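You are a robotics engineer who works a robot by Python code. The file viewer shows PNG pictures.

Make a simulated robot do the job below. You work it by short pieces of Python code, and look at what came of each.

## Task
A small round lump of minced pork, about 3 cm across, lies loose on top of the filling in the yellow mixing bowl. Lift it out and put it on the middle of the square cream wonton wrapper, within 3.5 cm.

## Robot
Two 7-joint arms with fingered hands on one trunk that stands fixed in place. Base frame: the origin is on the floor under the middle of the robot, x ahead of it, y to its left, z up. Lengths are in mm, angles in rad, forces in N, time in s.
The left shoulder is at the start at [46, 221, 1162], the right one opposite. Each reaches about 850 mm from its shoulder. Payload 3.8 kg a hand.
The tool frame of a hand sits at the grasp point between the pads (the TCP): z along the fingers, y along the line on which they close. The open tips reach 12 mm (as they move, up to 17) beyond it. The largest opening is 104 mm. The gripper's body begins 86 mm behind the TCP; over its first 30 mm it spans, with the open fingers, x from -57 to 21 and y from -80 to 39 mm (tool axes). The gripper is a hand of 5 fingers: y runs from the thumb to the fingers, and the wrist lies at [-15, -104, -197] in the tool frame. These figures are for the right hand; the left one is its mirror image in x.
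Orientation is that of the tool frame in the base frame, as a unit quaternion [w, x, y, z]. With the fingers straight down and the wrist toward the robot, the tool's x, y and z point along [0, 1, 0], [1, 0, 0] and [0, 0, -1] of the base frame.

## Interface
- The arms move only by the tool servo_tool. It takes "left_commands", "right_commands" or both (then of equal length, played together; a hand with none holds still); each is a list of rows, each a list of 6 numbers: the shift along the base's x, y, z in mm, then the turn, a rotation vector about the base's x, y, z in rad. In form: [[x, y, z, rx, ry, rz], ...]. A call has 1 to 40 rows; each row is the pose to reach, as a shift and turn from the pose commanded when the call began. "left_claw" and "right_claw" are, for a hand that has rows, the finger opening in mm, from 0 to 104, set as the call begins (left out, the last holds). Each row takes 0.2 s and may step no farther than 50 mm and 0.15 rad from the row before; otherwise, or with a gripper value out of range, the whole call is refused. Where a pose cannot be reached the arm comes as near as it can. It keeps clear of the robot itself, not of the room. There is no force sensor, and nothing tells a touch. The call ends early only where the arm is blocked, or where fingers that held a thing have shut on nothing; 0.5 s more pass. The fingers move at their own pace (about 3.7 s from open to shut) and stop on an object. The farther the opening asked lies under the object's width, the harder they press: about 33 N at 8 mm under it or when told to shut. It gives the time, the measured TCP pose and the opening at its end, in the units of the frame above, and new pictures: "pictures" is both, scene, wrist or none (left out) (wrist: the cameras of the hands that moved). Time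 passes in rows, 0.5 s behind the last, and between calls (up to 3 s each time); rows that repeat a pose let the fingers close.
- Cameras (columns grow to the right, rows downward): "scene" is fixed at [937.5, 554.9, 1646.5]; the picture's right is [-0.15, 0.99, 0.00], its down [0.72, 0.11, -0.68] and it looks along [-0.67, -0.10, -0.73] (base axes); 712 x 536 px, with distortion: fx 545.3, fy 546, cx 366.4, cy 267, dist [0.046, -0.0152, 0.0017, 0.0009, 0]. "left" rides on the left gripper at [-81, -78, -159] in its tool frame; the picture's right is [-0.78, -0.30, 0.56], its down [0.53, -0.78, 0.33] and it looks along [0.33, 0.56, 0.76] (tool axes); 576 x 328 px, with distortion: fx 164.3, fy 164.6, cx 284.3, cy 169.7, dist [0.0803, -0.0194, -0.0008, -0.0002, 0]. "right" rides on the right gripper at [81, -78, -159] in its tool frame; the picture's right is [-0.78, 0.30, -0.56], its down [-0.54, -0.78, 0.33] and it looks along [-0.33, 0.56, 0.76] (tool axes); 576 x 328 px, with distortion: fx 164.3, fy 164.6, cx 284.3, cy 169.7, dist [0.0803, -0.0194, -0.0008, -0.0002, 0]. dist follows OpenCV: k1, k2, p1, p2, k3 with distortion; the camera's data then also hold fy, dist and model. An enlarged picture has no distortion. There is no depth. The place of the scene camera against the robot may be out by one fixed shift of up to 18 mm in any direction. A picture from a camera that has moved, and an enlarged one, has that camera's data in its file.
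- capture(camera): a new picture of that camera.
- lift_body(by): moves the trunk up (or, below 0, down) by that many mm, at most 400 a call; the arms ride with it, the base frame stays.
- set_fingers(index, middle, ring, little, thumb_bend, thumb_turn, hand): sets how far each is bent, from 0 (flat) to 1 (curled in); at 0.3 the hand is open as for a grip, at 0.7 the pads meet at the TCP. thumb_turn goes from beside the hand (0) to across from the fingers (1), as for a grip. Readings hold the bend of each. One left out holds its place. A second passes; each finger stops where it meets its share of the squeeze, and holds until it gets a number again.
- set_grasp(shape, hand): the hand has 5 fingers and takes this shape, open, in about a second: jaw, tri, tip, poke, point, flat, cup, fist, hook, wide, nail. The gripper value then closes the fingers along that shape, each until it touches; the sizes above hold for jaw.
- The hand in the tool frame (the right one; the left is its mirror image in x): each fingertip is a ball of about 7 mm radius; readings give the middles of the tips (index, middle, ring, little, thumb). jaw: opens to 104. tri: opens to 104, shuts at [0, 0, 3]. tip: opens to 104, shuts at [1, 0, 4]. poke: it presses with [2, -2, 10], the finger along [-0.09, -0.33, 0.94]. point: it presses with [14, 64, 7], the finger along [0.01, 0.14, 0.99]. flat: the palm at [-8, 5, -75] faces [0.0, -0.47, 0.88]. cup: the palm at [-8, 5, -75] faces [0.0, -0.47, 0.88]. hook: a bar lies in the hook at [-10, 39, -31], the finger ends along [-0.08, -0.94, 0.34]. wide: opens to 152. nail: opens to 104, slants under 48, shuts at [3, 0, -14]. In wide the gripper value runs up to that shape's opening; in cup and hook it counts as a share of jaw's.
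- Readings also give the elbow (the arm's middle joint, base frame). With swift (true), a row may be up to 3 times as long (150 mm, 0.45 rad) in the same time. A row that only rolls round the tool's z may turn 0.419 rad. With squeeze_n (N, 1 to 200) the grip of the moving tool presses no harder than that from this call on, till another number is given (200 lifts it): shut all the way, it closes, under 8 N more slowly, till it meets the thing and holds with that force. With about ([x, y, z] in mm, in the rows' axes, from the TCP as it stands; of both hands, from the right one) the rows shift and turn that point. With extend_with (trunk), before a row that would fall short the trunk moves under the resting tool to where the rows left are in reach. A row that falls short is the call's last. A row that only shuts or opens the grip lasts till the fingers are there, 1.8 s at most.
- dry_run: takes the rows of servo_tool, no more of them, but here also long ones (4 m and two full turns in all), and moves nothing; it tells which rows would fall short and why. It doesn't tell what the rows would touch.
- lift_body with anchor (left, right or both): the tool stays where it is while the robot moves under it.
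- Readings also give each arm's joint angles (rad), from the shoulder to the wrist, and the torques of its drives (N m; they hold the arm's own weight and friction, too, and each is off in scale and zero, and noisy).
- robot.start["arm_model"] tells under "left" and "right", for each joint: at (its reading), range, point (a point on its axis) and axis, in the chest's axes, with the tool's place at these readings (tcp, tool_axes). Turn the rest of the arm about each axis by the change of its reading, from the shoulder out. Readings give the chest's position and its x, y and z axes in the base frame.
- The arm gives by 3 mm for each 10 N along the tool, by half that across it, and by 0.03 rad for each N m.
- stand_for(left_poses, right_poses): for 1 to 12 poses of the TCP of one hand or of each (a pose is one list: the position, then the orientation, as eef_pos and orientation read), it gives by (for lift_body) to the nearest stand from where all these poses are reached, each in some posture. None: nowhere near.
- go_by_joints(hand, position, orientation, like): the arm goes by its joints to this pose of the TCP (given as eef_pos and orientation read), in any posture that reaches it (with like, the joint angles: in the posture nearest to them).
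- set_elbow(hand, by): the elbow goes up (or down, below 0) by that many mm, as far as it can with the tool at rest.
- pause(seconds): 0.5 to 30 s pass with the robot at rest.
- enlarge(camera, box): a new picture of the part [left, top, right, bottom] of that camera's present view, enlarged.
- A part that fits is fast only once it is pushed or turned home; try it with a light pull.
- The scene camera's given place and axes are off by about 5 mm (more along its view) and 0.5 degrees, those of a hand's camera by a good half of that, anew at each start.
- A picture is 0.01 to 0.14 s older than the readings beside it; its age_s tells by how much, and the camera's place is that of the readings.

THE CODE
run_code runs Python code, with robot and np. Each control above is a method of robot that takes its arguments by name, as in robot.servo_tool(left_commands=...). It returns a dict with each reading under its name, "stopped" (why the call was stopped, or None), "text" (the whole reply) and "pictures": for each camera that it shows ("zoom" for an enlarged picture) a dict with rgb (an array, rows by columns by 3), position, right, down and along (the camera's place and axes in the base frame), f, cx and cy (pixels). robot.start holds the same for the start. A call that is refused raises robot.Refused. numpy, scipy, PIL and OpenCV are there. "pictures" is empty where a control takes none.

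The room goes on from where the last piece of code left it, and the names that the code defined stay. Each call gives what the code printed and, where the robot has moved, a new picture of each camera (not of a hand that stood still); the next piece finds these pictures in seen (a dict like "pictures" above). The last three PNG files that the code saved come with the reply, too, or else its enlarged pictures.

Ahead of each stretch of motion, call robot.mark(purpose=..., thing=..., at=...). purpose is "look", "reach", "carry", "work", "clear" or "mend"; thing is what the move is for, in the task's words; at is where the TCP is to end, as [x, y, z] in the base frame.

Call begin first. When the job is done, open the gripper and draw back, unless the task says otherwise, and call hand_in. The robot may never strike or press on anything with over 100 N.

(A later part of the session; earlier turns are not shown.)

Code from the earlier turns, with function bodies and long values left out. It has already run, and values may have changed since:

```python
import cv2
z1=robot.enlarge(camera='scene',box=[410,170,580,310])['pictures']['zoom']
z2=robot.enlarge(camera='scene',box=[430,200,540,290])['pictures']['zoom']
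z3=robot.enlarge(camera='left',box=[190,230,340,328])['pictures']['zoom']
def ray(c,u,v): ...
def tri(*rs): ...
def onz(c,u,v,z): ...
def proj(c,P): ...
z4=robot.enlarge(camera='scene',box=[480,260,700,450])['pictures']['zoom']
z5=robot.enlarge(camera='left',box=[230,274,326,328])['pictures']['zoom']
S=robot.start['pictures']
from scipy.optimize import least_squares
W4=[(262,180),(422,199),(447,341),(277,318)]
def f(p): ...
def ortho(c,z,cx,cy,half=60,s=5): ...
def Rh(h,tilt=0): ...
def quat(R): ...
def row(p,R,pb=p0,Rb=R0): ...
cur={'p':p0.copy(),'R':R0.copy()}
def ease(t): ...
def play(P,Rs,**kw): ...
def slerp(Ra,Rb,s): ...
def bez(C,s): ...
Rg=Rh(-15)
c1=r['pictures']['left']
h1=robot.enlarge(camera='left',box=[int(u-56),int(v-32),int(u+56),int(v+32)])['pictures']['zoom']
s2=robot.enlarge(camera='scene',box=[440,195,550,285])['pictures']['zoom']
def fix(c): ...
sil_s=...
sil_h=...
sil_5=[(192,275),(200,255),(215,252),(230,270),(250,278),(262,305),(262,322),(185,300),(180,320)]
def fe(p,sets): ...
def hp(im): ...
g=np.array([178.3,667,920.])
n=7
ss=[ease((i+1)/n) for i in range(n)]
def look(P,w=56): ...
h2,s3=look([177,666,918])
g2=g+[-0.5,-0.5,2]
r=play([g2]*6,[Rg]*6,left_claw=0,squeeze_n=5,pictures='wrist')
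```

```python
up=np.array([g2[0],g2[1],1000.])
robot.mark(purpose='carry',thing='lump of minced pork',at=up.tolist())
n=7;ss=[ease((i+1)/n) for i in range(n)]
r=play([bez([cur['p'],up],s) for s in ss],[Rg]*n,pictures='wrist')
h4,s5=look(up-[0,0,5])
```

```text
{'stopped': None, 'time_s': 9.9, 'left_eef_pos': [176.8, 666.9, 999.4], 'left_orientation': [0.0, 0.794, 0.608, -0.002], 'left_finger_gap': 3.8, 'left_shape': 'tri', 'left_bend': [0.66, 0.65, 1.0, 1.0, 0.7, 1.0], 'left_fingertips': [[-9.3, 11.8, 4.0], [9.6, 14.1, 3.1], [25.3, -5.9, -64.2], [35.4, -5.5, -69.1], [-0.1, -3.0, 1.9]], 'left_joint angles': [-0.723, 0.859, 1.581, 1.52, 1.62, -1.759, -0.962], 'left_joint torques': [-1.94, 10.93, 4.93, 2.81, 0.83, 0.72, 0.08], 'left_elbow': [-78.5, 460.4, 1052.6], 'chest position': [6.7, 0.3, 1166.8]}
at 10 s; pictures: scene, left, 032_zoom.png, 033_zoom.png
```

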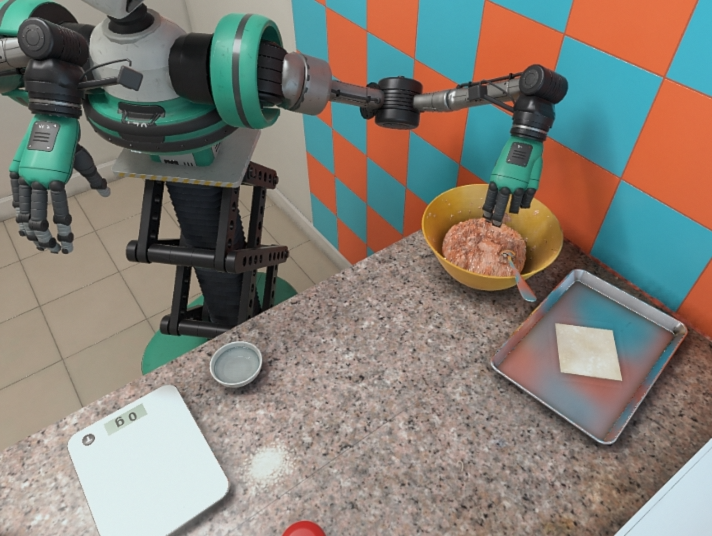

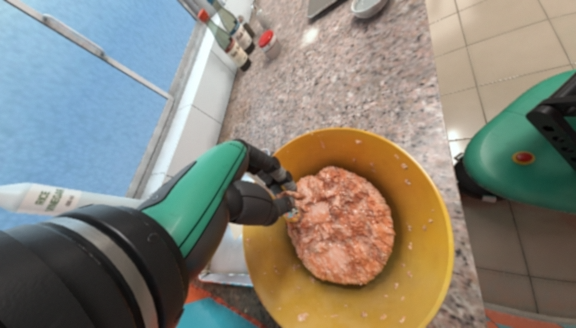

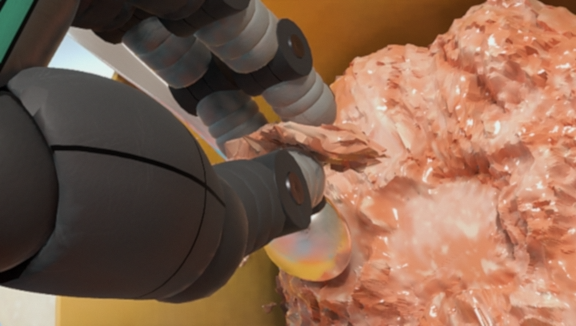

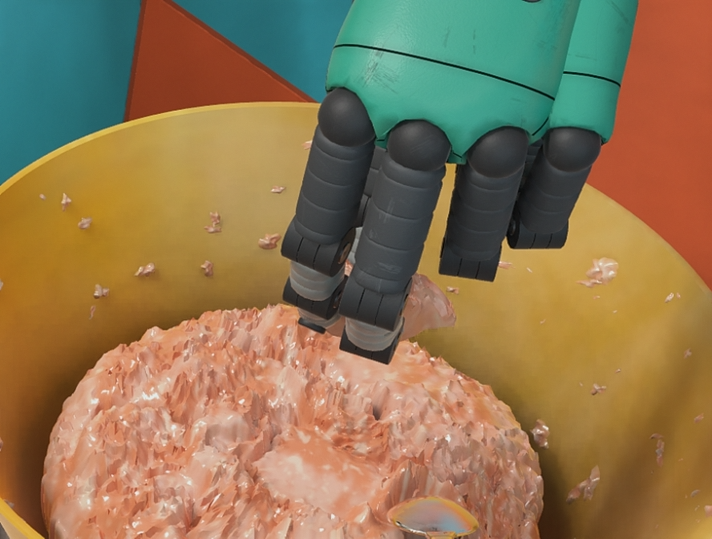

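```python
Wc=np.mean([onz(fix(z4),*a,855) for a in W4],0);print(Wc)
cg=dict(c1);cg.update({k:h2[k] for k in('position','right','down','along')})
print('handle end',tri(ray(fix(z1),498,503),ray(cg,187,133)))
for h in (30,40,50,60):
    rows=[row(p,R,cur['p'],cur['R']) for p,R in (([280,780,1010],Rh(h*.6)),([Wc[0],Wc[1],950],Rh(h)),([Wc[0],Wc[1],868],Rh(h)))]
    print(h,robot.dry_run(left_commands=rows)['text'].split('\n')[0],'cam',(np.array([Wc[0],Wc[1],868])+Rh(h)@[-81,-78,-159]).round())
h5=robot.enlarge(camera='left',box=[240,172,336,227])['pictures']['zoom']
print('lump end',tri(ray(fix(s5),455,318),ray(h4,224,148)))
```

```text
[340.71142325 844.45667894 855.        ]
handle end (array([358.2, 719.9, 986. ]), [2.7, 2.7])
30 left hand would fall short: row 3 (row 3: joint 1, 5 at its end (1 is at the shoulder); short by 21.0 mm and 0.0 rad; another posture of the arm reaches the last pose; with extend_with the robot looks for a place from which the rows are in reach) cam [ 314.  735. 1027.]
40 every row is in reach cam [ 333.  732. 1027.]
50 every row is in reach cam [ 353.  733. 1027.]
60 every row is in reach cam [ 372.  736. 1027.]
lump end (array([ 191.8,  684.6, 1000.8]), [8.3, 8.3])
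at 10 s; pictures: scene, 039_zoom.png
```

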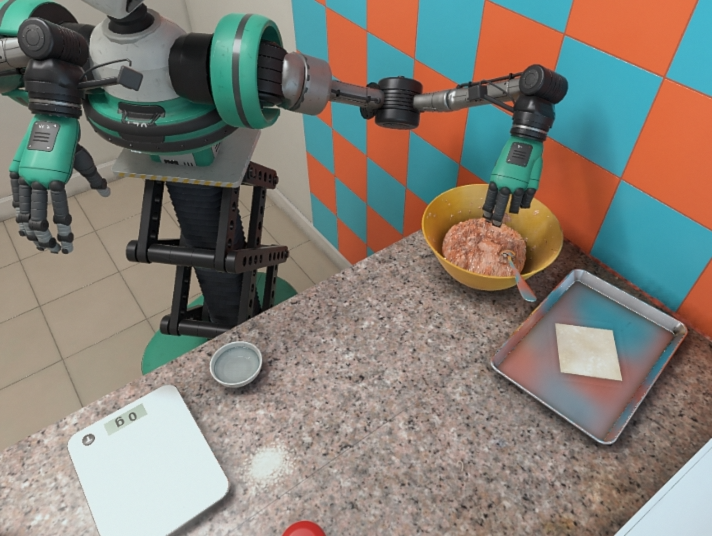

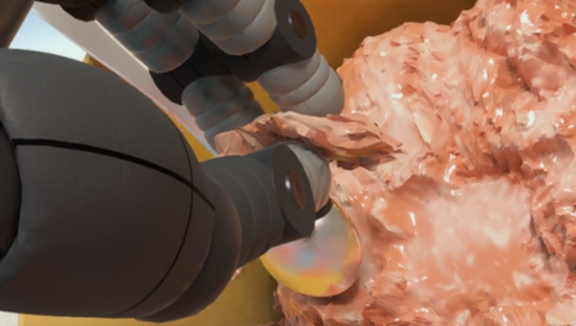

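```python
pl=np.array([340,841,875.]);Rp=Rh(70)
n=20;ss=[ease((i+1)/n) for i in range(n)]
C=[cur['p'],[215,715,1035],[340,841,1040],[340,841,975],pl]
P=[bez(C,s) for s in ss];Rs=[slerp(Rg,Rp,1-(1-s)**1.6) for s in ss]
print(np.round(P).tolist())
d=robot.dry_run(left_commands=[row(p,R,cur['p'],cur['R']) for p,R in zip(P,Rs)])['text'];print(d)
if d.startswith('every'):
    robot.mark(purpose='carry',thing='lump of minced pork',at=pl.tolist())
    r=play(P,Rs,squeeze_n=2,pictures='wrist')
    h6,s6=look(pl-[0,0,8])
```

```text
[[179.0, 668.0, 1001.0], [182.0, 672.0, 1003.0], [187.0, 678.0, 1007.0], [196.0, 689.0, 1012.0], [208.0, 702.0, 1016.0], [224.0, 720.0, 1020.0], [242.0, 739.0, 1022.0], [262.0, 760.0, 1021.0], [281.0, 780.0, 1017.0], [299.0, 799.0, 1010.0], [313.0, 814.0, 998.0], [324.0, 825.0, 983.0], [332.0, 833.0, 966.0], [336.0, 837.0, 947.0], [339.0, 840.0, 929.0], [340.0, 841.0, 911.0], [340.0, 841.0, 896.0], [340.0, 841.0, 885.0], [340.0, 841.0, 877.0], [340.0, 841.0, 875.0]]
every row is in reach
left fingertips at the last pose, as now bent (base frame): [[352.0, 849.0, 872.0], [336.0, 857.0, 872.0], [315.0, 844.0, 940.0], [304.0, 848.0, 945.0], [339.0, 838.0, 874.0]]
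{'stopped': None, 'time_s': 14.4, 'left_eef_pos': [339.5, 841.2, 874.1], 'left_orientation': [-0.003, 0.175, 0.985, 0.0], 'left_finger_gap': 2.3, 'left_shape': 'tri', 'left_bend': [0.65, 0.64, 0.98, 0.98, 0.7, 1.0], 'left_fingertips': [[-9.3, 11.8, 4.0], [9.6, 14.1, 3.1], [25.0, -6.0, -59.5], [35.9, -7.6, -65.0], [-0.5, -3.7, 3.1]], 'left_joint angles': [-0.948, 1.576, 0.71, 0.86, 1.393, -0.759, 0.705], 'left_joint torques': [6.83, 8.78, 4.99, -1.42, -0.56, 0.8, 0.1], 'left_elbow': [76.6, 512.9, 1154.9], 'chest position': [6.8, 0.3, 1166.8]}
at 14 s; pictures: scene, left, 043_zoom.png, 044_zoom.png
```

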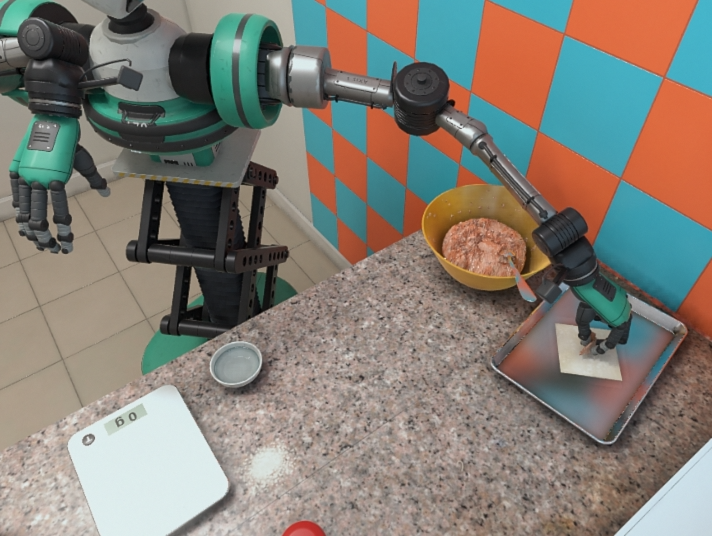

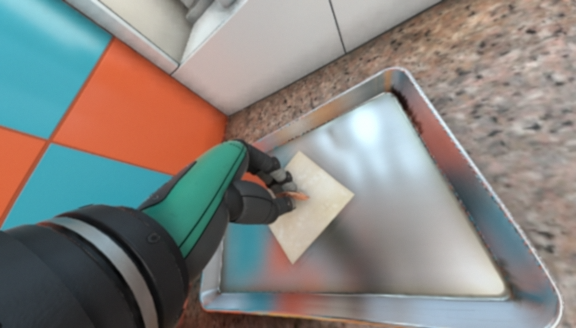

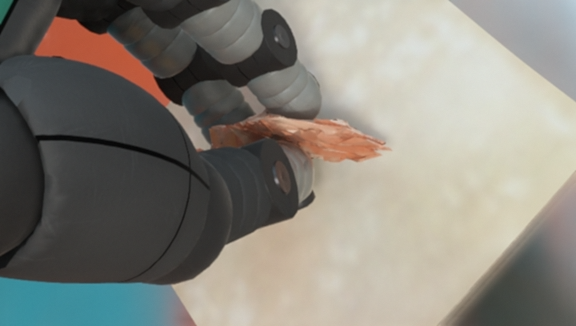

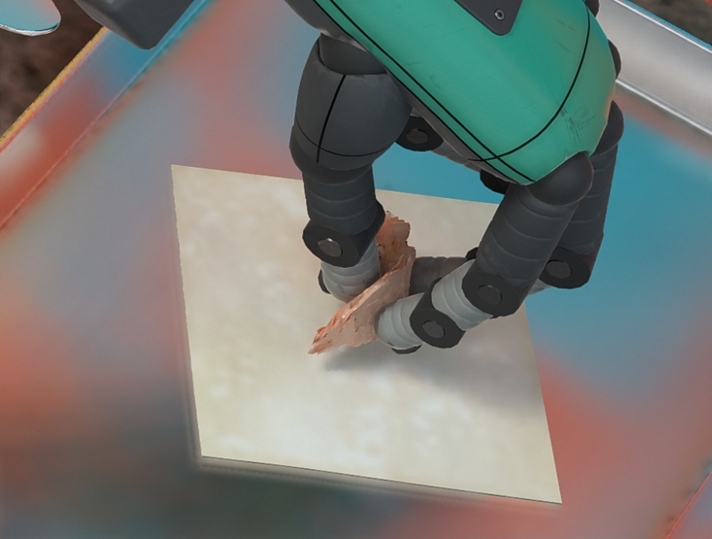

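```python
h7=robot.enlarge(camera='left',box=[200,140,420,272])['pictures']['zoom']
c6=r['pictures']['left']
print('lump tip',tri(ray(fix(s6),310,352),ray(h6,390,150)))
print('corners',tri(ray(fix(s6),201,456),ray(c6,354,195)),tri(ray(fix(s6),562,503),ray(c6,299,151)),tri(ray(fix(s6),171,165),ray(c6,293,264)))
```

```text
lump tip (array([359.2, 825.9, 865. ]), [0.0, 0.0])
corners (array([392. , 796.3, 854.8]), [0.8, 0.8]) (array([392.7, 892.9, 854.5]), [0.5, 0.5]) (array([298.6, 792.4, 866.9]), [0.7, 0.7])
at 14 s; pictures: 046_zoom.png
```

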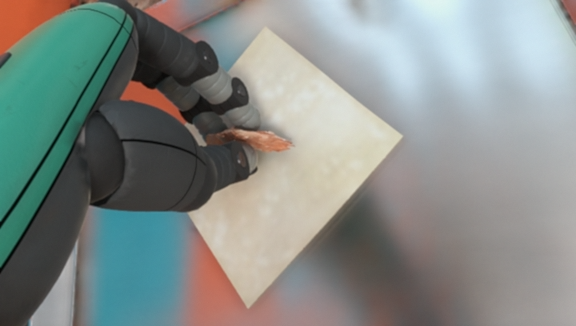

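```python
print(tri(ray(fix(s6),171,165),ray(h7,249,308)),tri(ray(fix(s6),201,456),ray(h7,403,135)),tri(ray(fix(s6),562,503),ray(h7,266,26)))
pl2=np.array([340,841,870.])
robot.mark(purpose='carry',thing='lump of minced pork',at=pl2.tolist())
r=play([pl2+[0,0,2],pl2],[Rp]*2)
robot.mark(purpose='clear',thing='lump of minced pork',at=pl2.tolist())
r=play([pl2],[Rp],left_claw=56,pictures='wrist')
h8,s8=look(pl2-[0,0,5])
```

```text
(array([297.8, 792.7, 865.9]), [0.8, 0.8]) (array([393.1, 795.9, 856.5]), [0.9, 0.9]) (array([393.5, 892.3, 855.5]), [0.7, 0.7])
{'stopped': None, 'time_s': 15.0, 'left_eef_pos': [340.1, 841.5, 869.5], 'left_orientation': [-0.002, 0.176, 0.984, 0.0], 'left_finger_gap': 2.3, 'left_shape': 'tri', 'left_bend': [0.66, 0.64, 0.98, 0.98, 0.7, 1.0], 'left_fingertips': [[-9.3, 11.8, 4.0], [9.6, 14.1, 3.1], [25.0, -6.0, -59.5], [35.9, -7.6, -65.0], [-0.5, -3.7, 3.1]], 'left_joint angles': [-0.962, 1.585, 0.695, 0.859, 1.41, -0.74, 0.714], 'left_joint torques': [6.04, 9.35, 4.55, -2.02, -0.35, 0.95, 0.15], 'left_elbow': [73.9, 510.5, 1152.8], 'chest position': [6.8, 0.3, 1166.8]}
{'stopped': None, 'time_s': 16.2, 'left_eef_pos': [340.1, 841.4, 869.4], 'left_orientation': [-0.002, 0.176, 0.984, 0.0], 'left_finger_gap': 55.0, 'left_shape': 'tri', 'left_bend': [0.49, 0.48, 0.95, 0.96, 0.49, 1.0], 'left_fingertips': [[-9.3, 34.4, 4.2], [8.6, 34.9, 3.8], [24.9, -6.6, -56.0], [35.9, -7.8, -62.1], [-0.5, -36.1, 3.0]], 'left_joint angles': [-0.962, 1.585, 0.695, 0.859, 1.41, -0.74, 0.714], 'left_joint torques': [6.36, 9.14, 4.61, -1.97, -0.42, 0.84, 0.1], 'left_elbow': [73.9, 510.5, 1152.8], 'chest position': [6.7, 0.3, 1166.8]}
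at 16 s; pictures: scene, left, 049_zoom.png, 050_zoom.png
```

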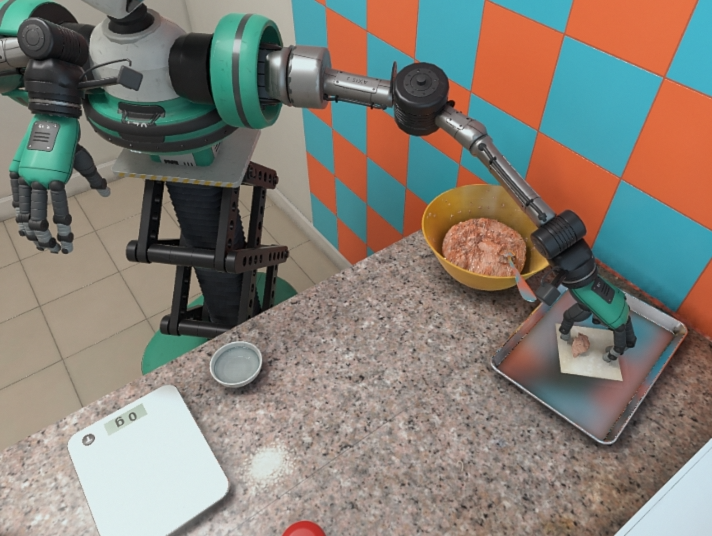

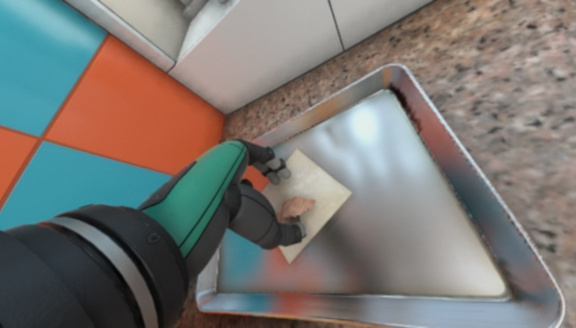

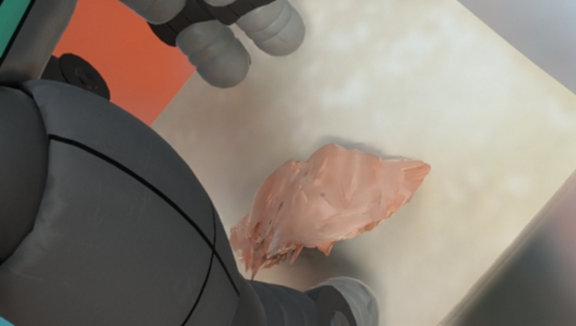

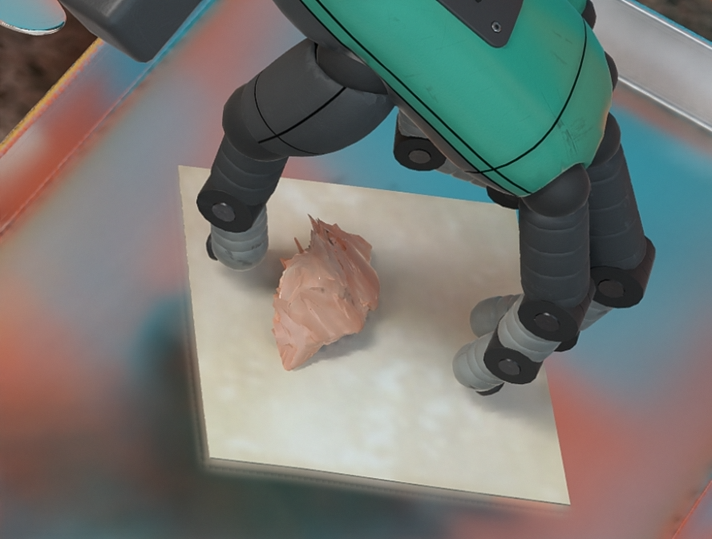

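```python
end=np.array([360,790,1050.])
robot.mark(purpose='clear',thing='lump of minced pork',at=end.tolist())
n=10;ss=[ease((i+1)/n) for i in range(n)]
r=play([bez([cur['p'],[340,839,940],[342,836,1020],end],s) for s in ss],[Rp]*n,pictures='wrist')
h9,s9=look([341,844,860])
s10=robot.enlarge(camera='scene',box=[410,170,580,310])['pictures']['zoom']
```

```text
{'stopped': None, 'time_s': 18.6, 'left_eef_pos': [360.8, 789.3, 1051.2], 'left_orientation': [-0.002, 0.174, 0.985, 0.001], 'left_finger_gap': 55.3, 'left_shape': 'tri', 'left_bend': [0.49, 0.48, 0.95, 0.96, 0.49, 1.0], 'left_fingertips': [[-9.3, 34.4, 4.2], [8.6, 34.9, 3.8], [24.9, -6.6, -56.0], [35.9, -7.8, -62.1], [-0.5, -36.1, 3.0]], 'left_joint angles': [-0.586, 1.471, 1.1, 1.162, 0.934, -1.384, 0.663], 'left_joint torques': [5.66, 14.59, 5.38, 1.5, -0.48, 0.98, 0.08], 'left_elbow': [51.8, 512.8, 1151.7], 'chest position': [6.8, 0.3, 1166.8]}
at 19 s; pictures: scene, left, 053_zoom.png, 054_zoom.png, 055_zoom.png
```

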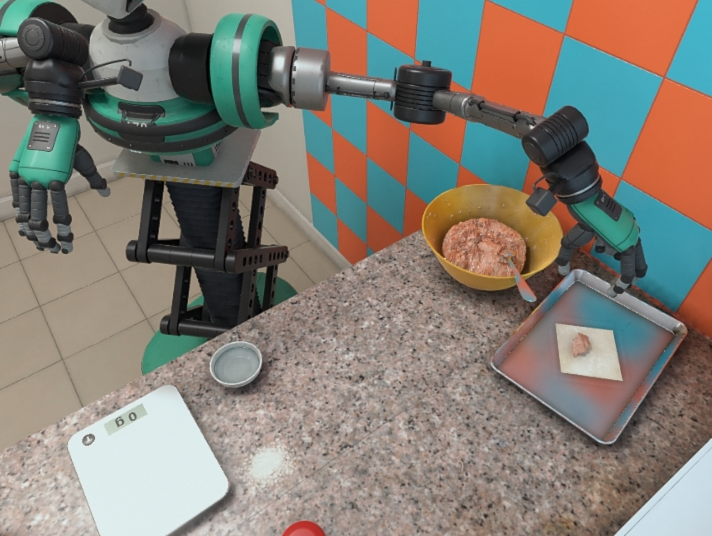

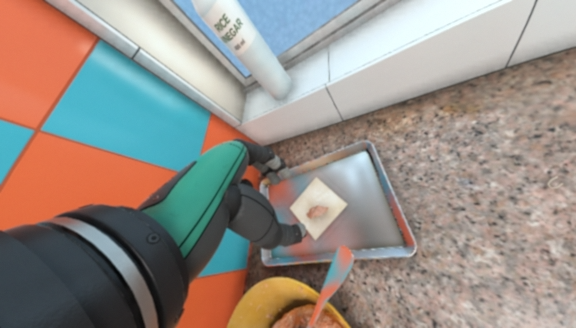

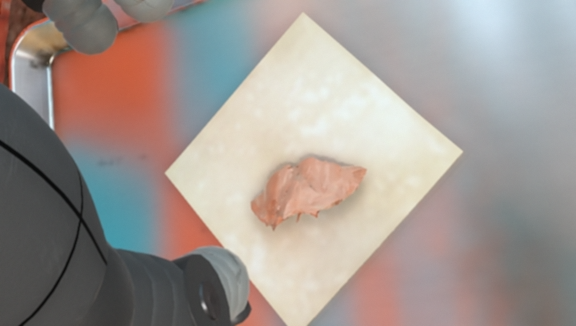

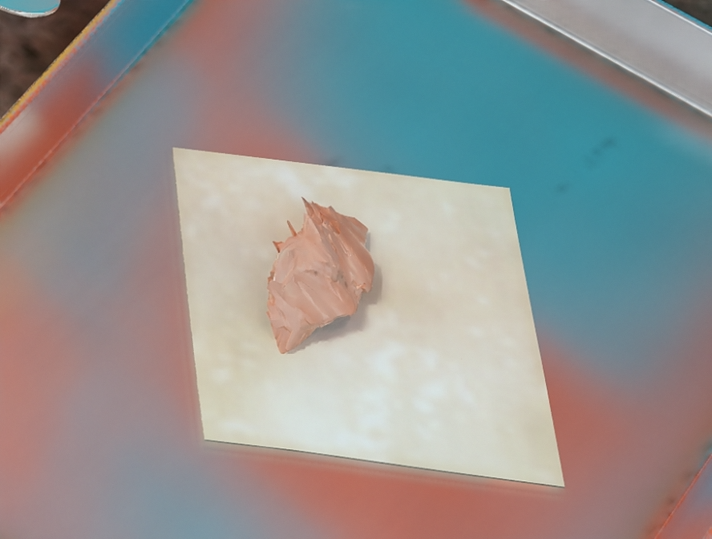

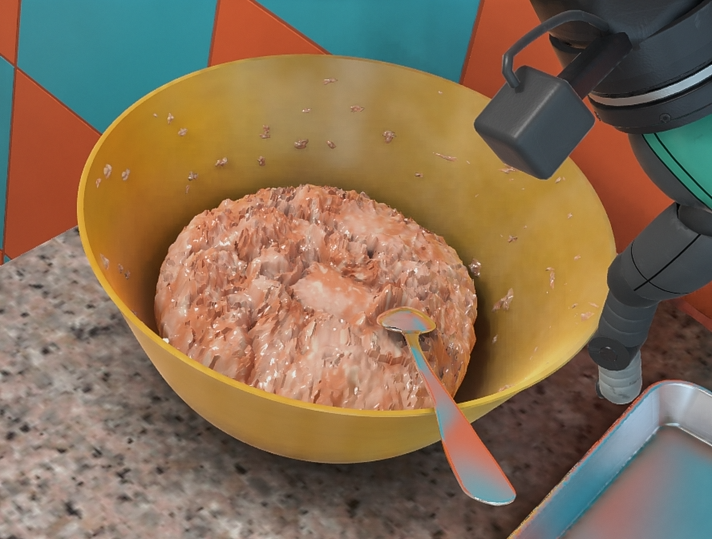

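```python
L,e=tri(ray(fix(s9),320,272),ray(h9,305,190))
Wc=np.mean([onz(fix(s9),*a,855) for a in [(173,148),(510,188),(564,487),(204,439)]],0)
print(L,e,Wc,np.linalg.norm((L-Wc)[:2]))
```

```text
[339.  830.3 867.9] [0.2, 0.2] [341.13569587 844.95364923 855.        ] 14.808464895736119
at 19 s; pictures: none, as the robot has not moved
```

Request:
hand_in()

```text
Handed in.
```

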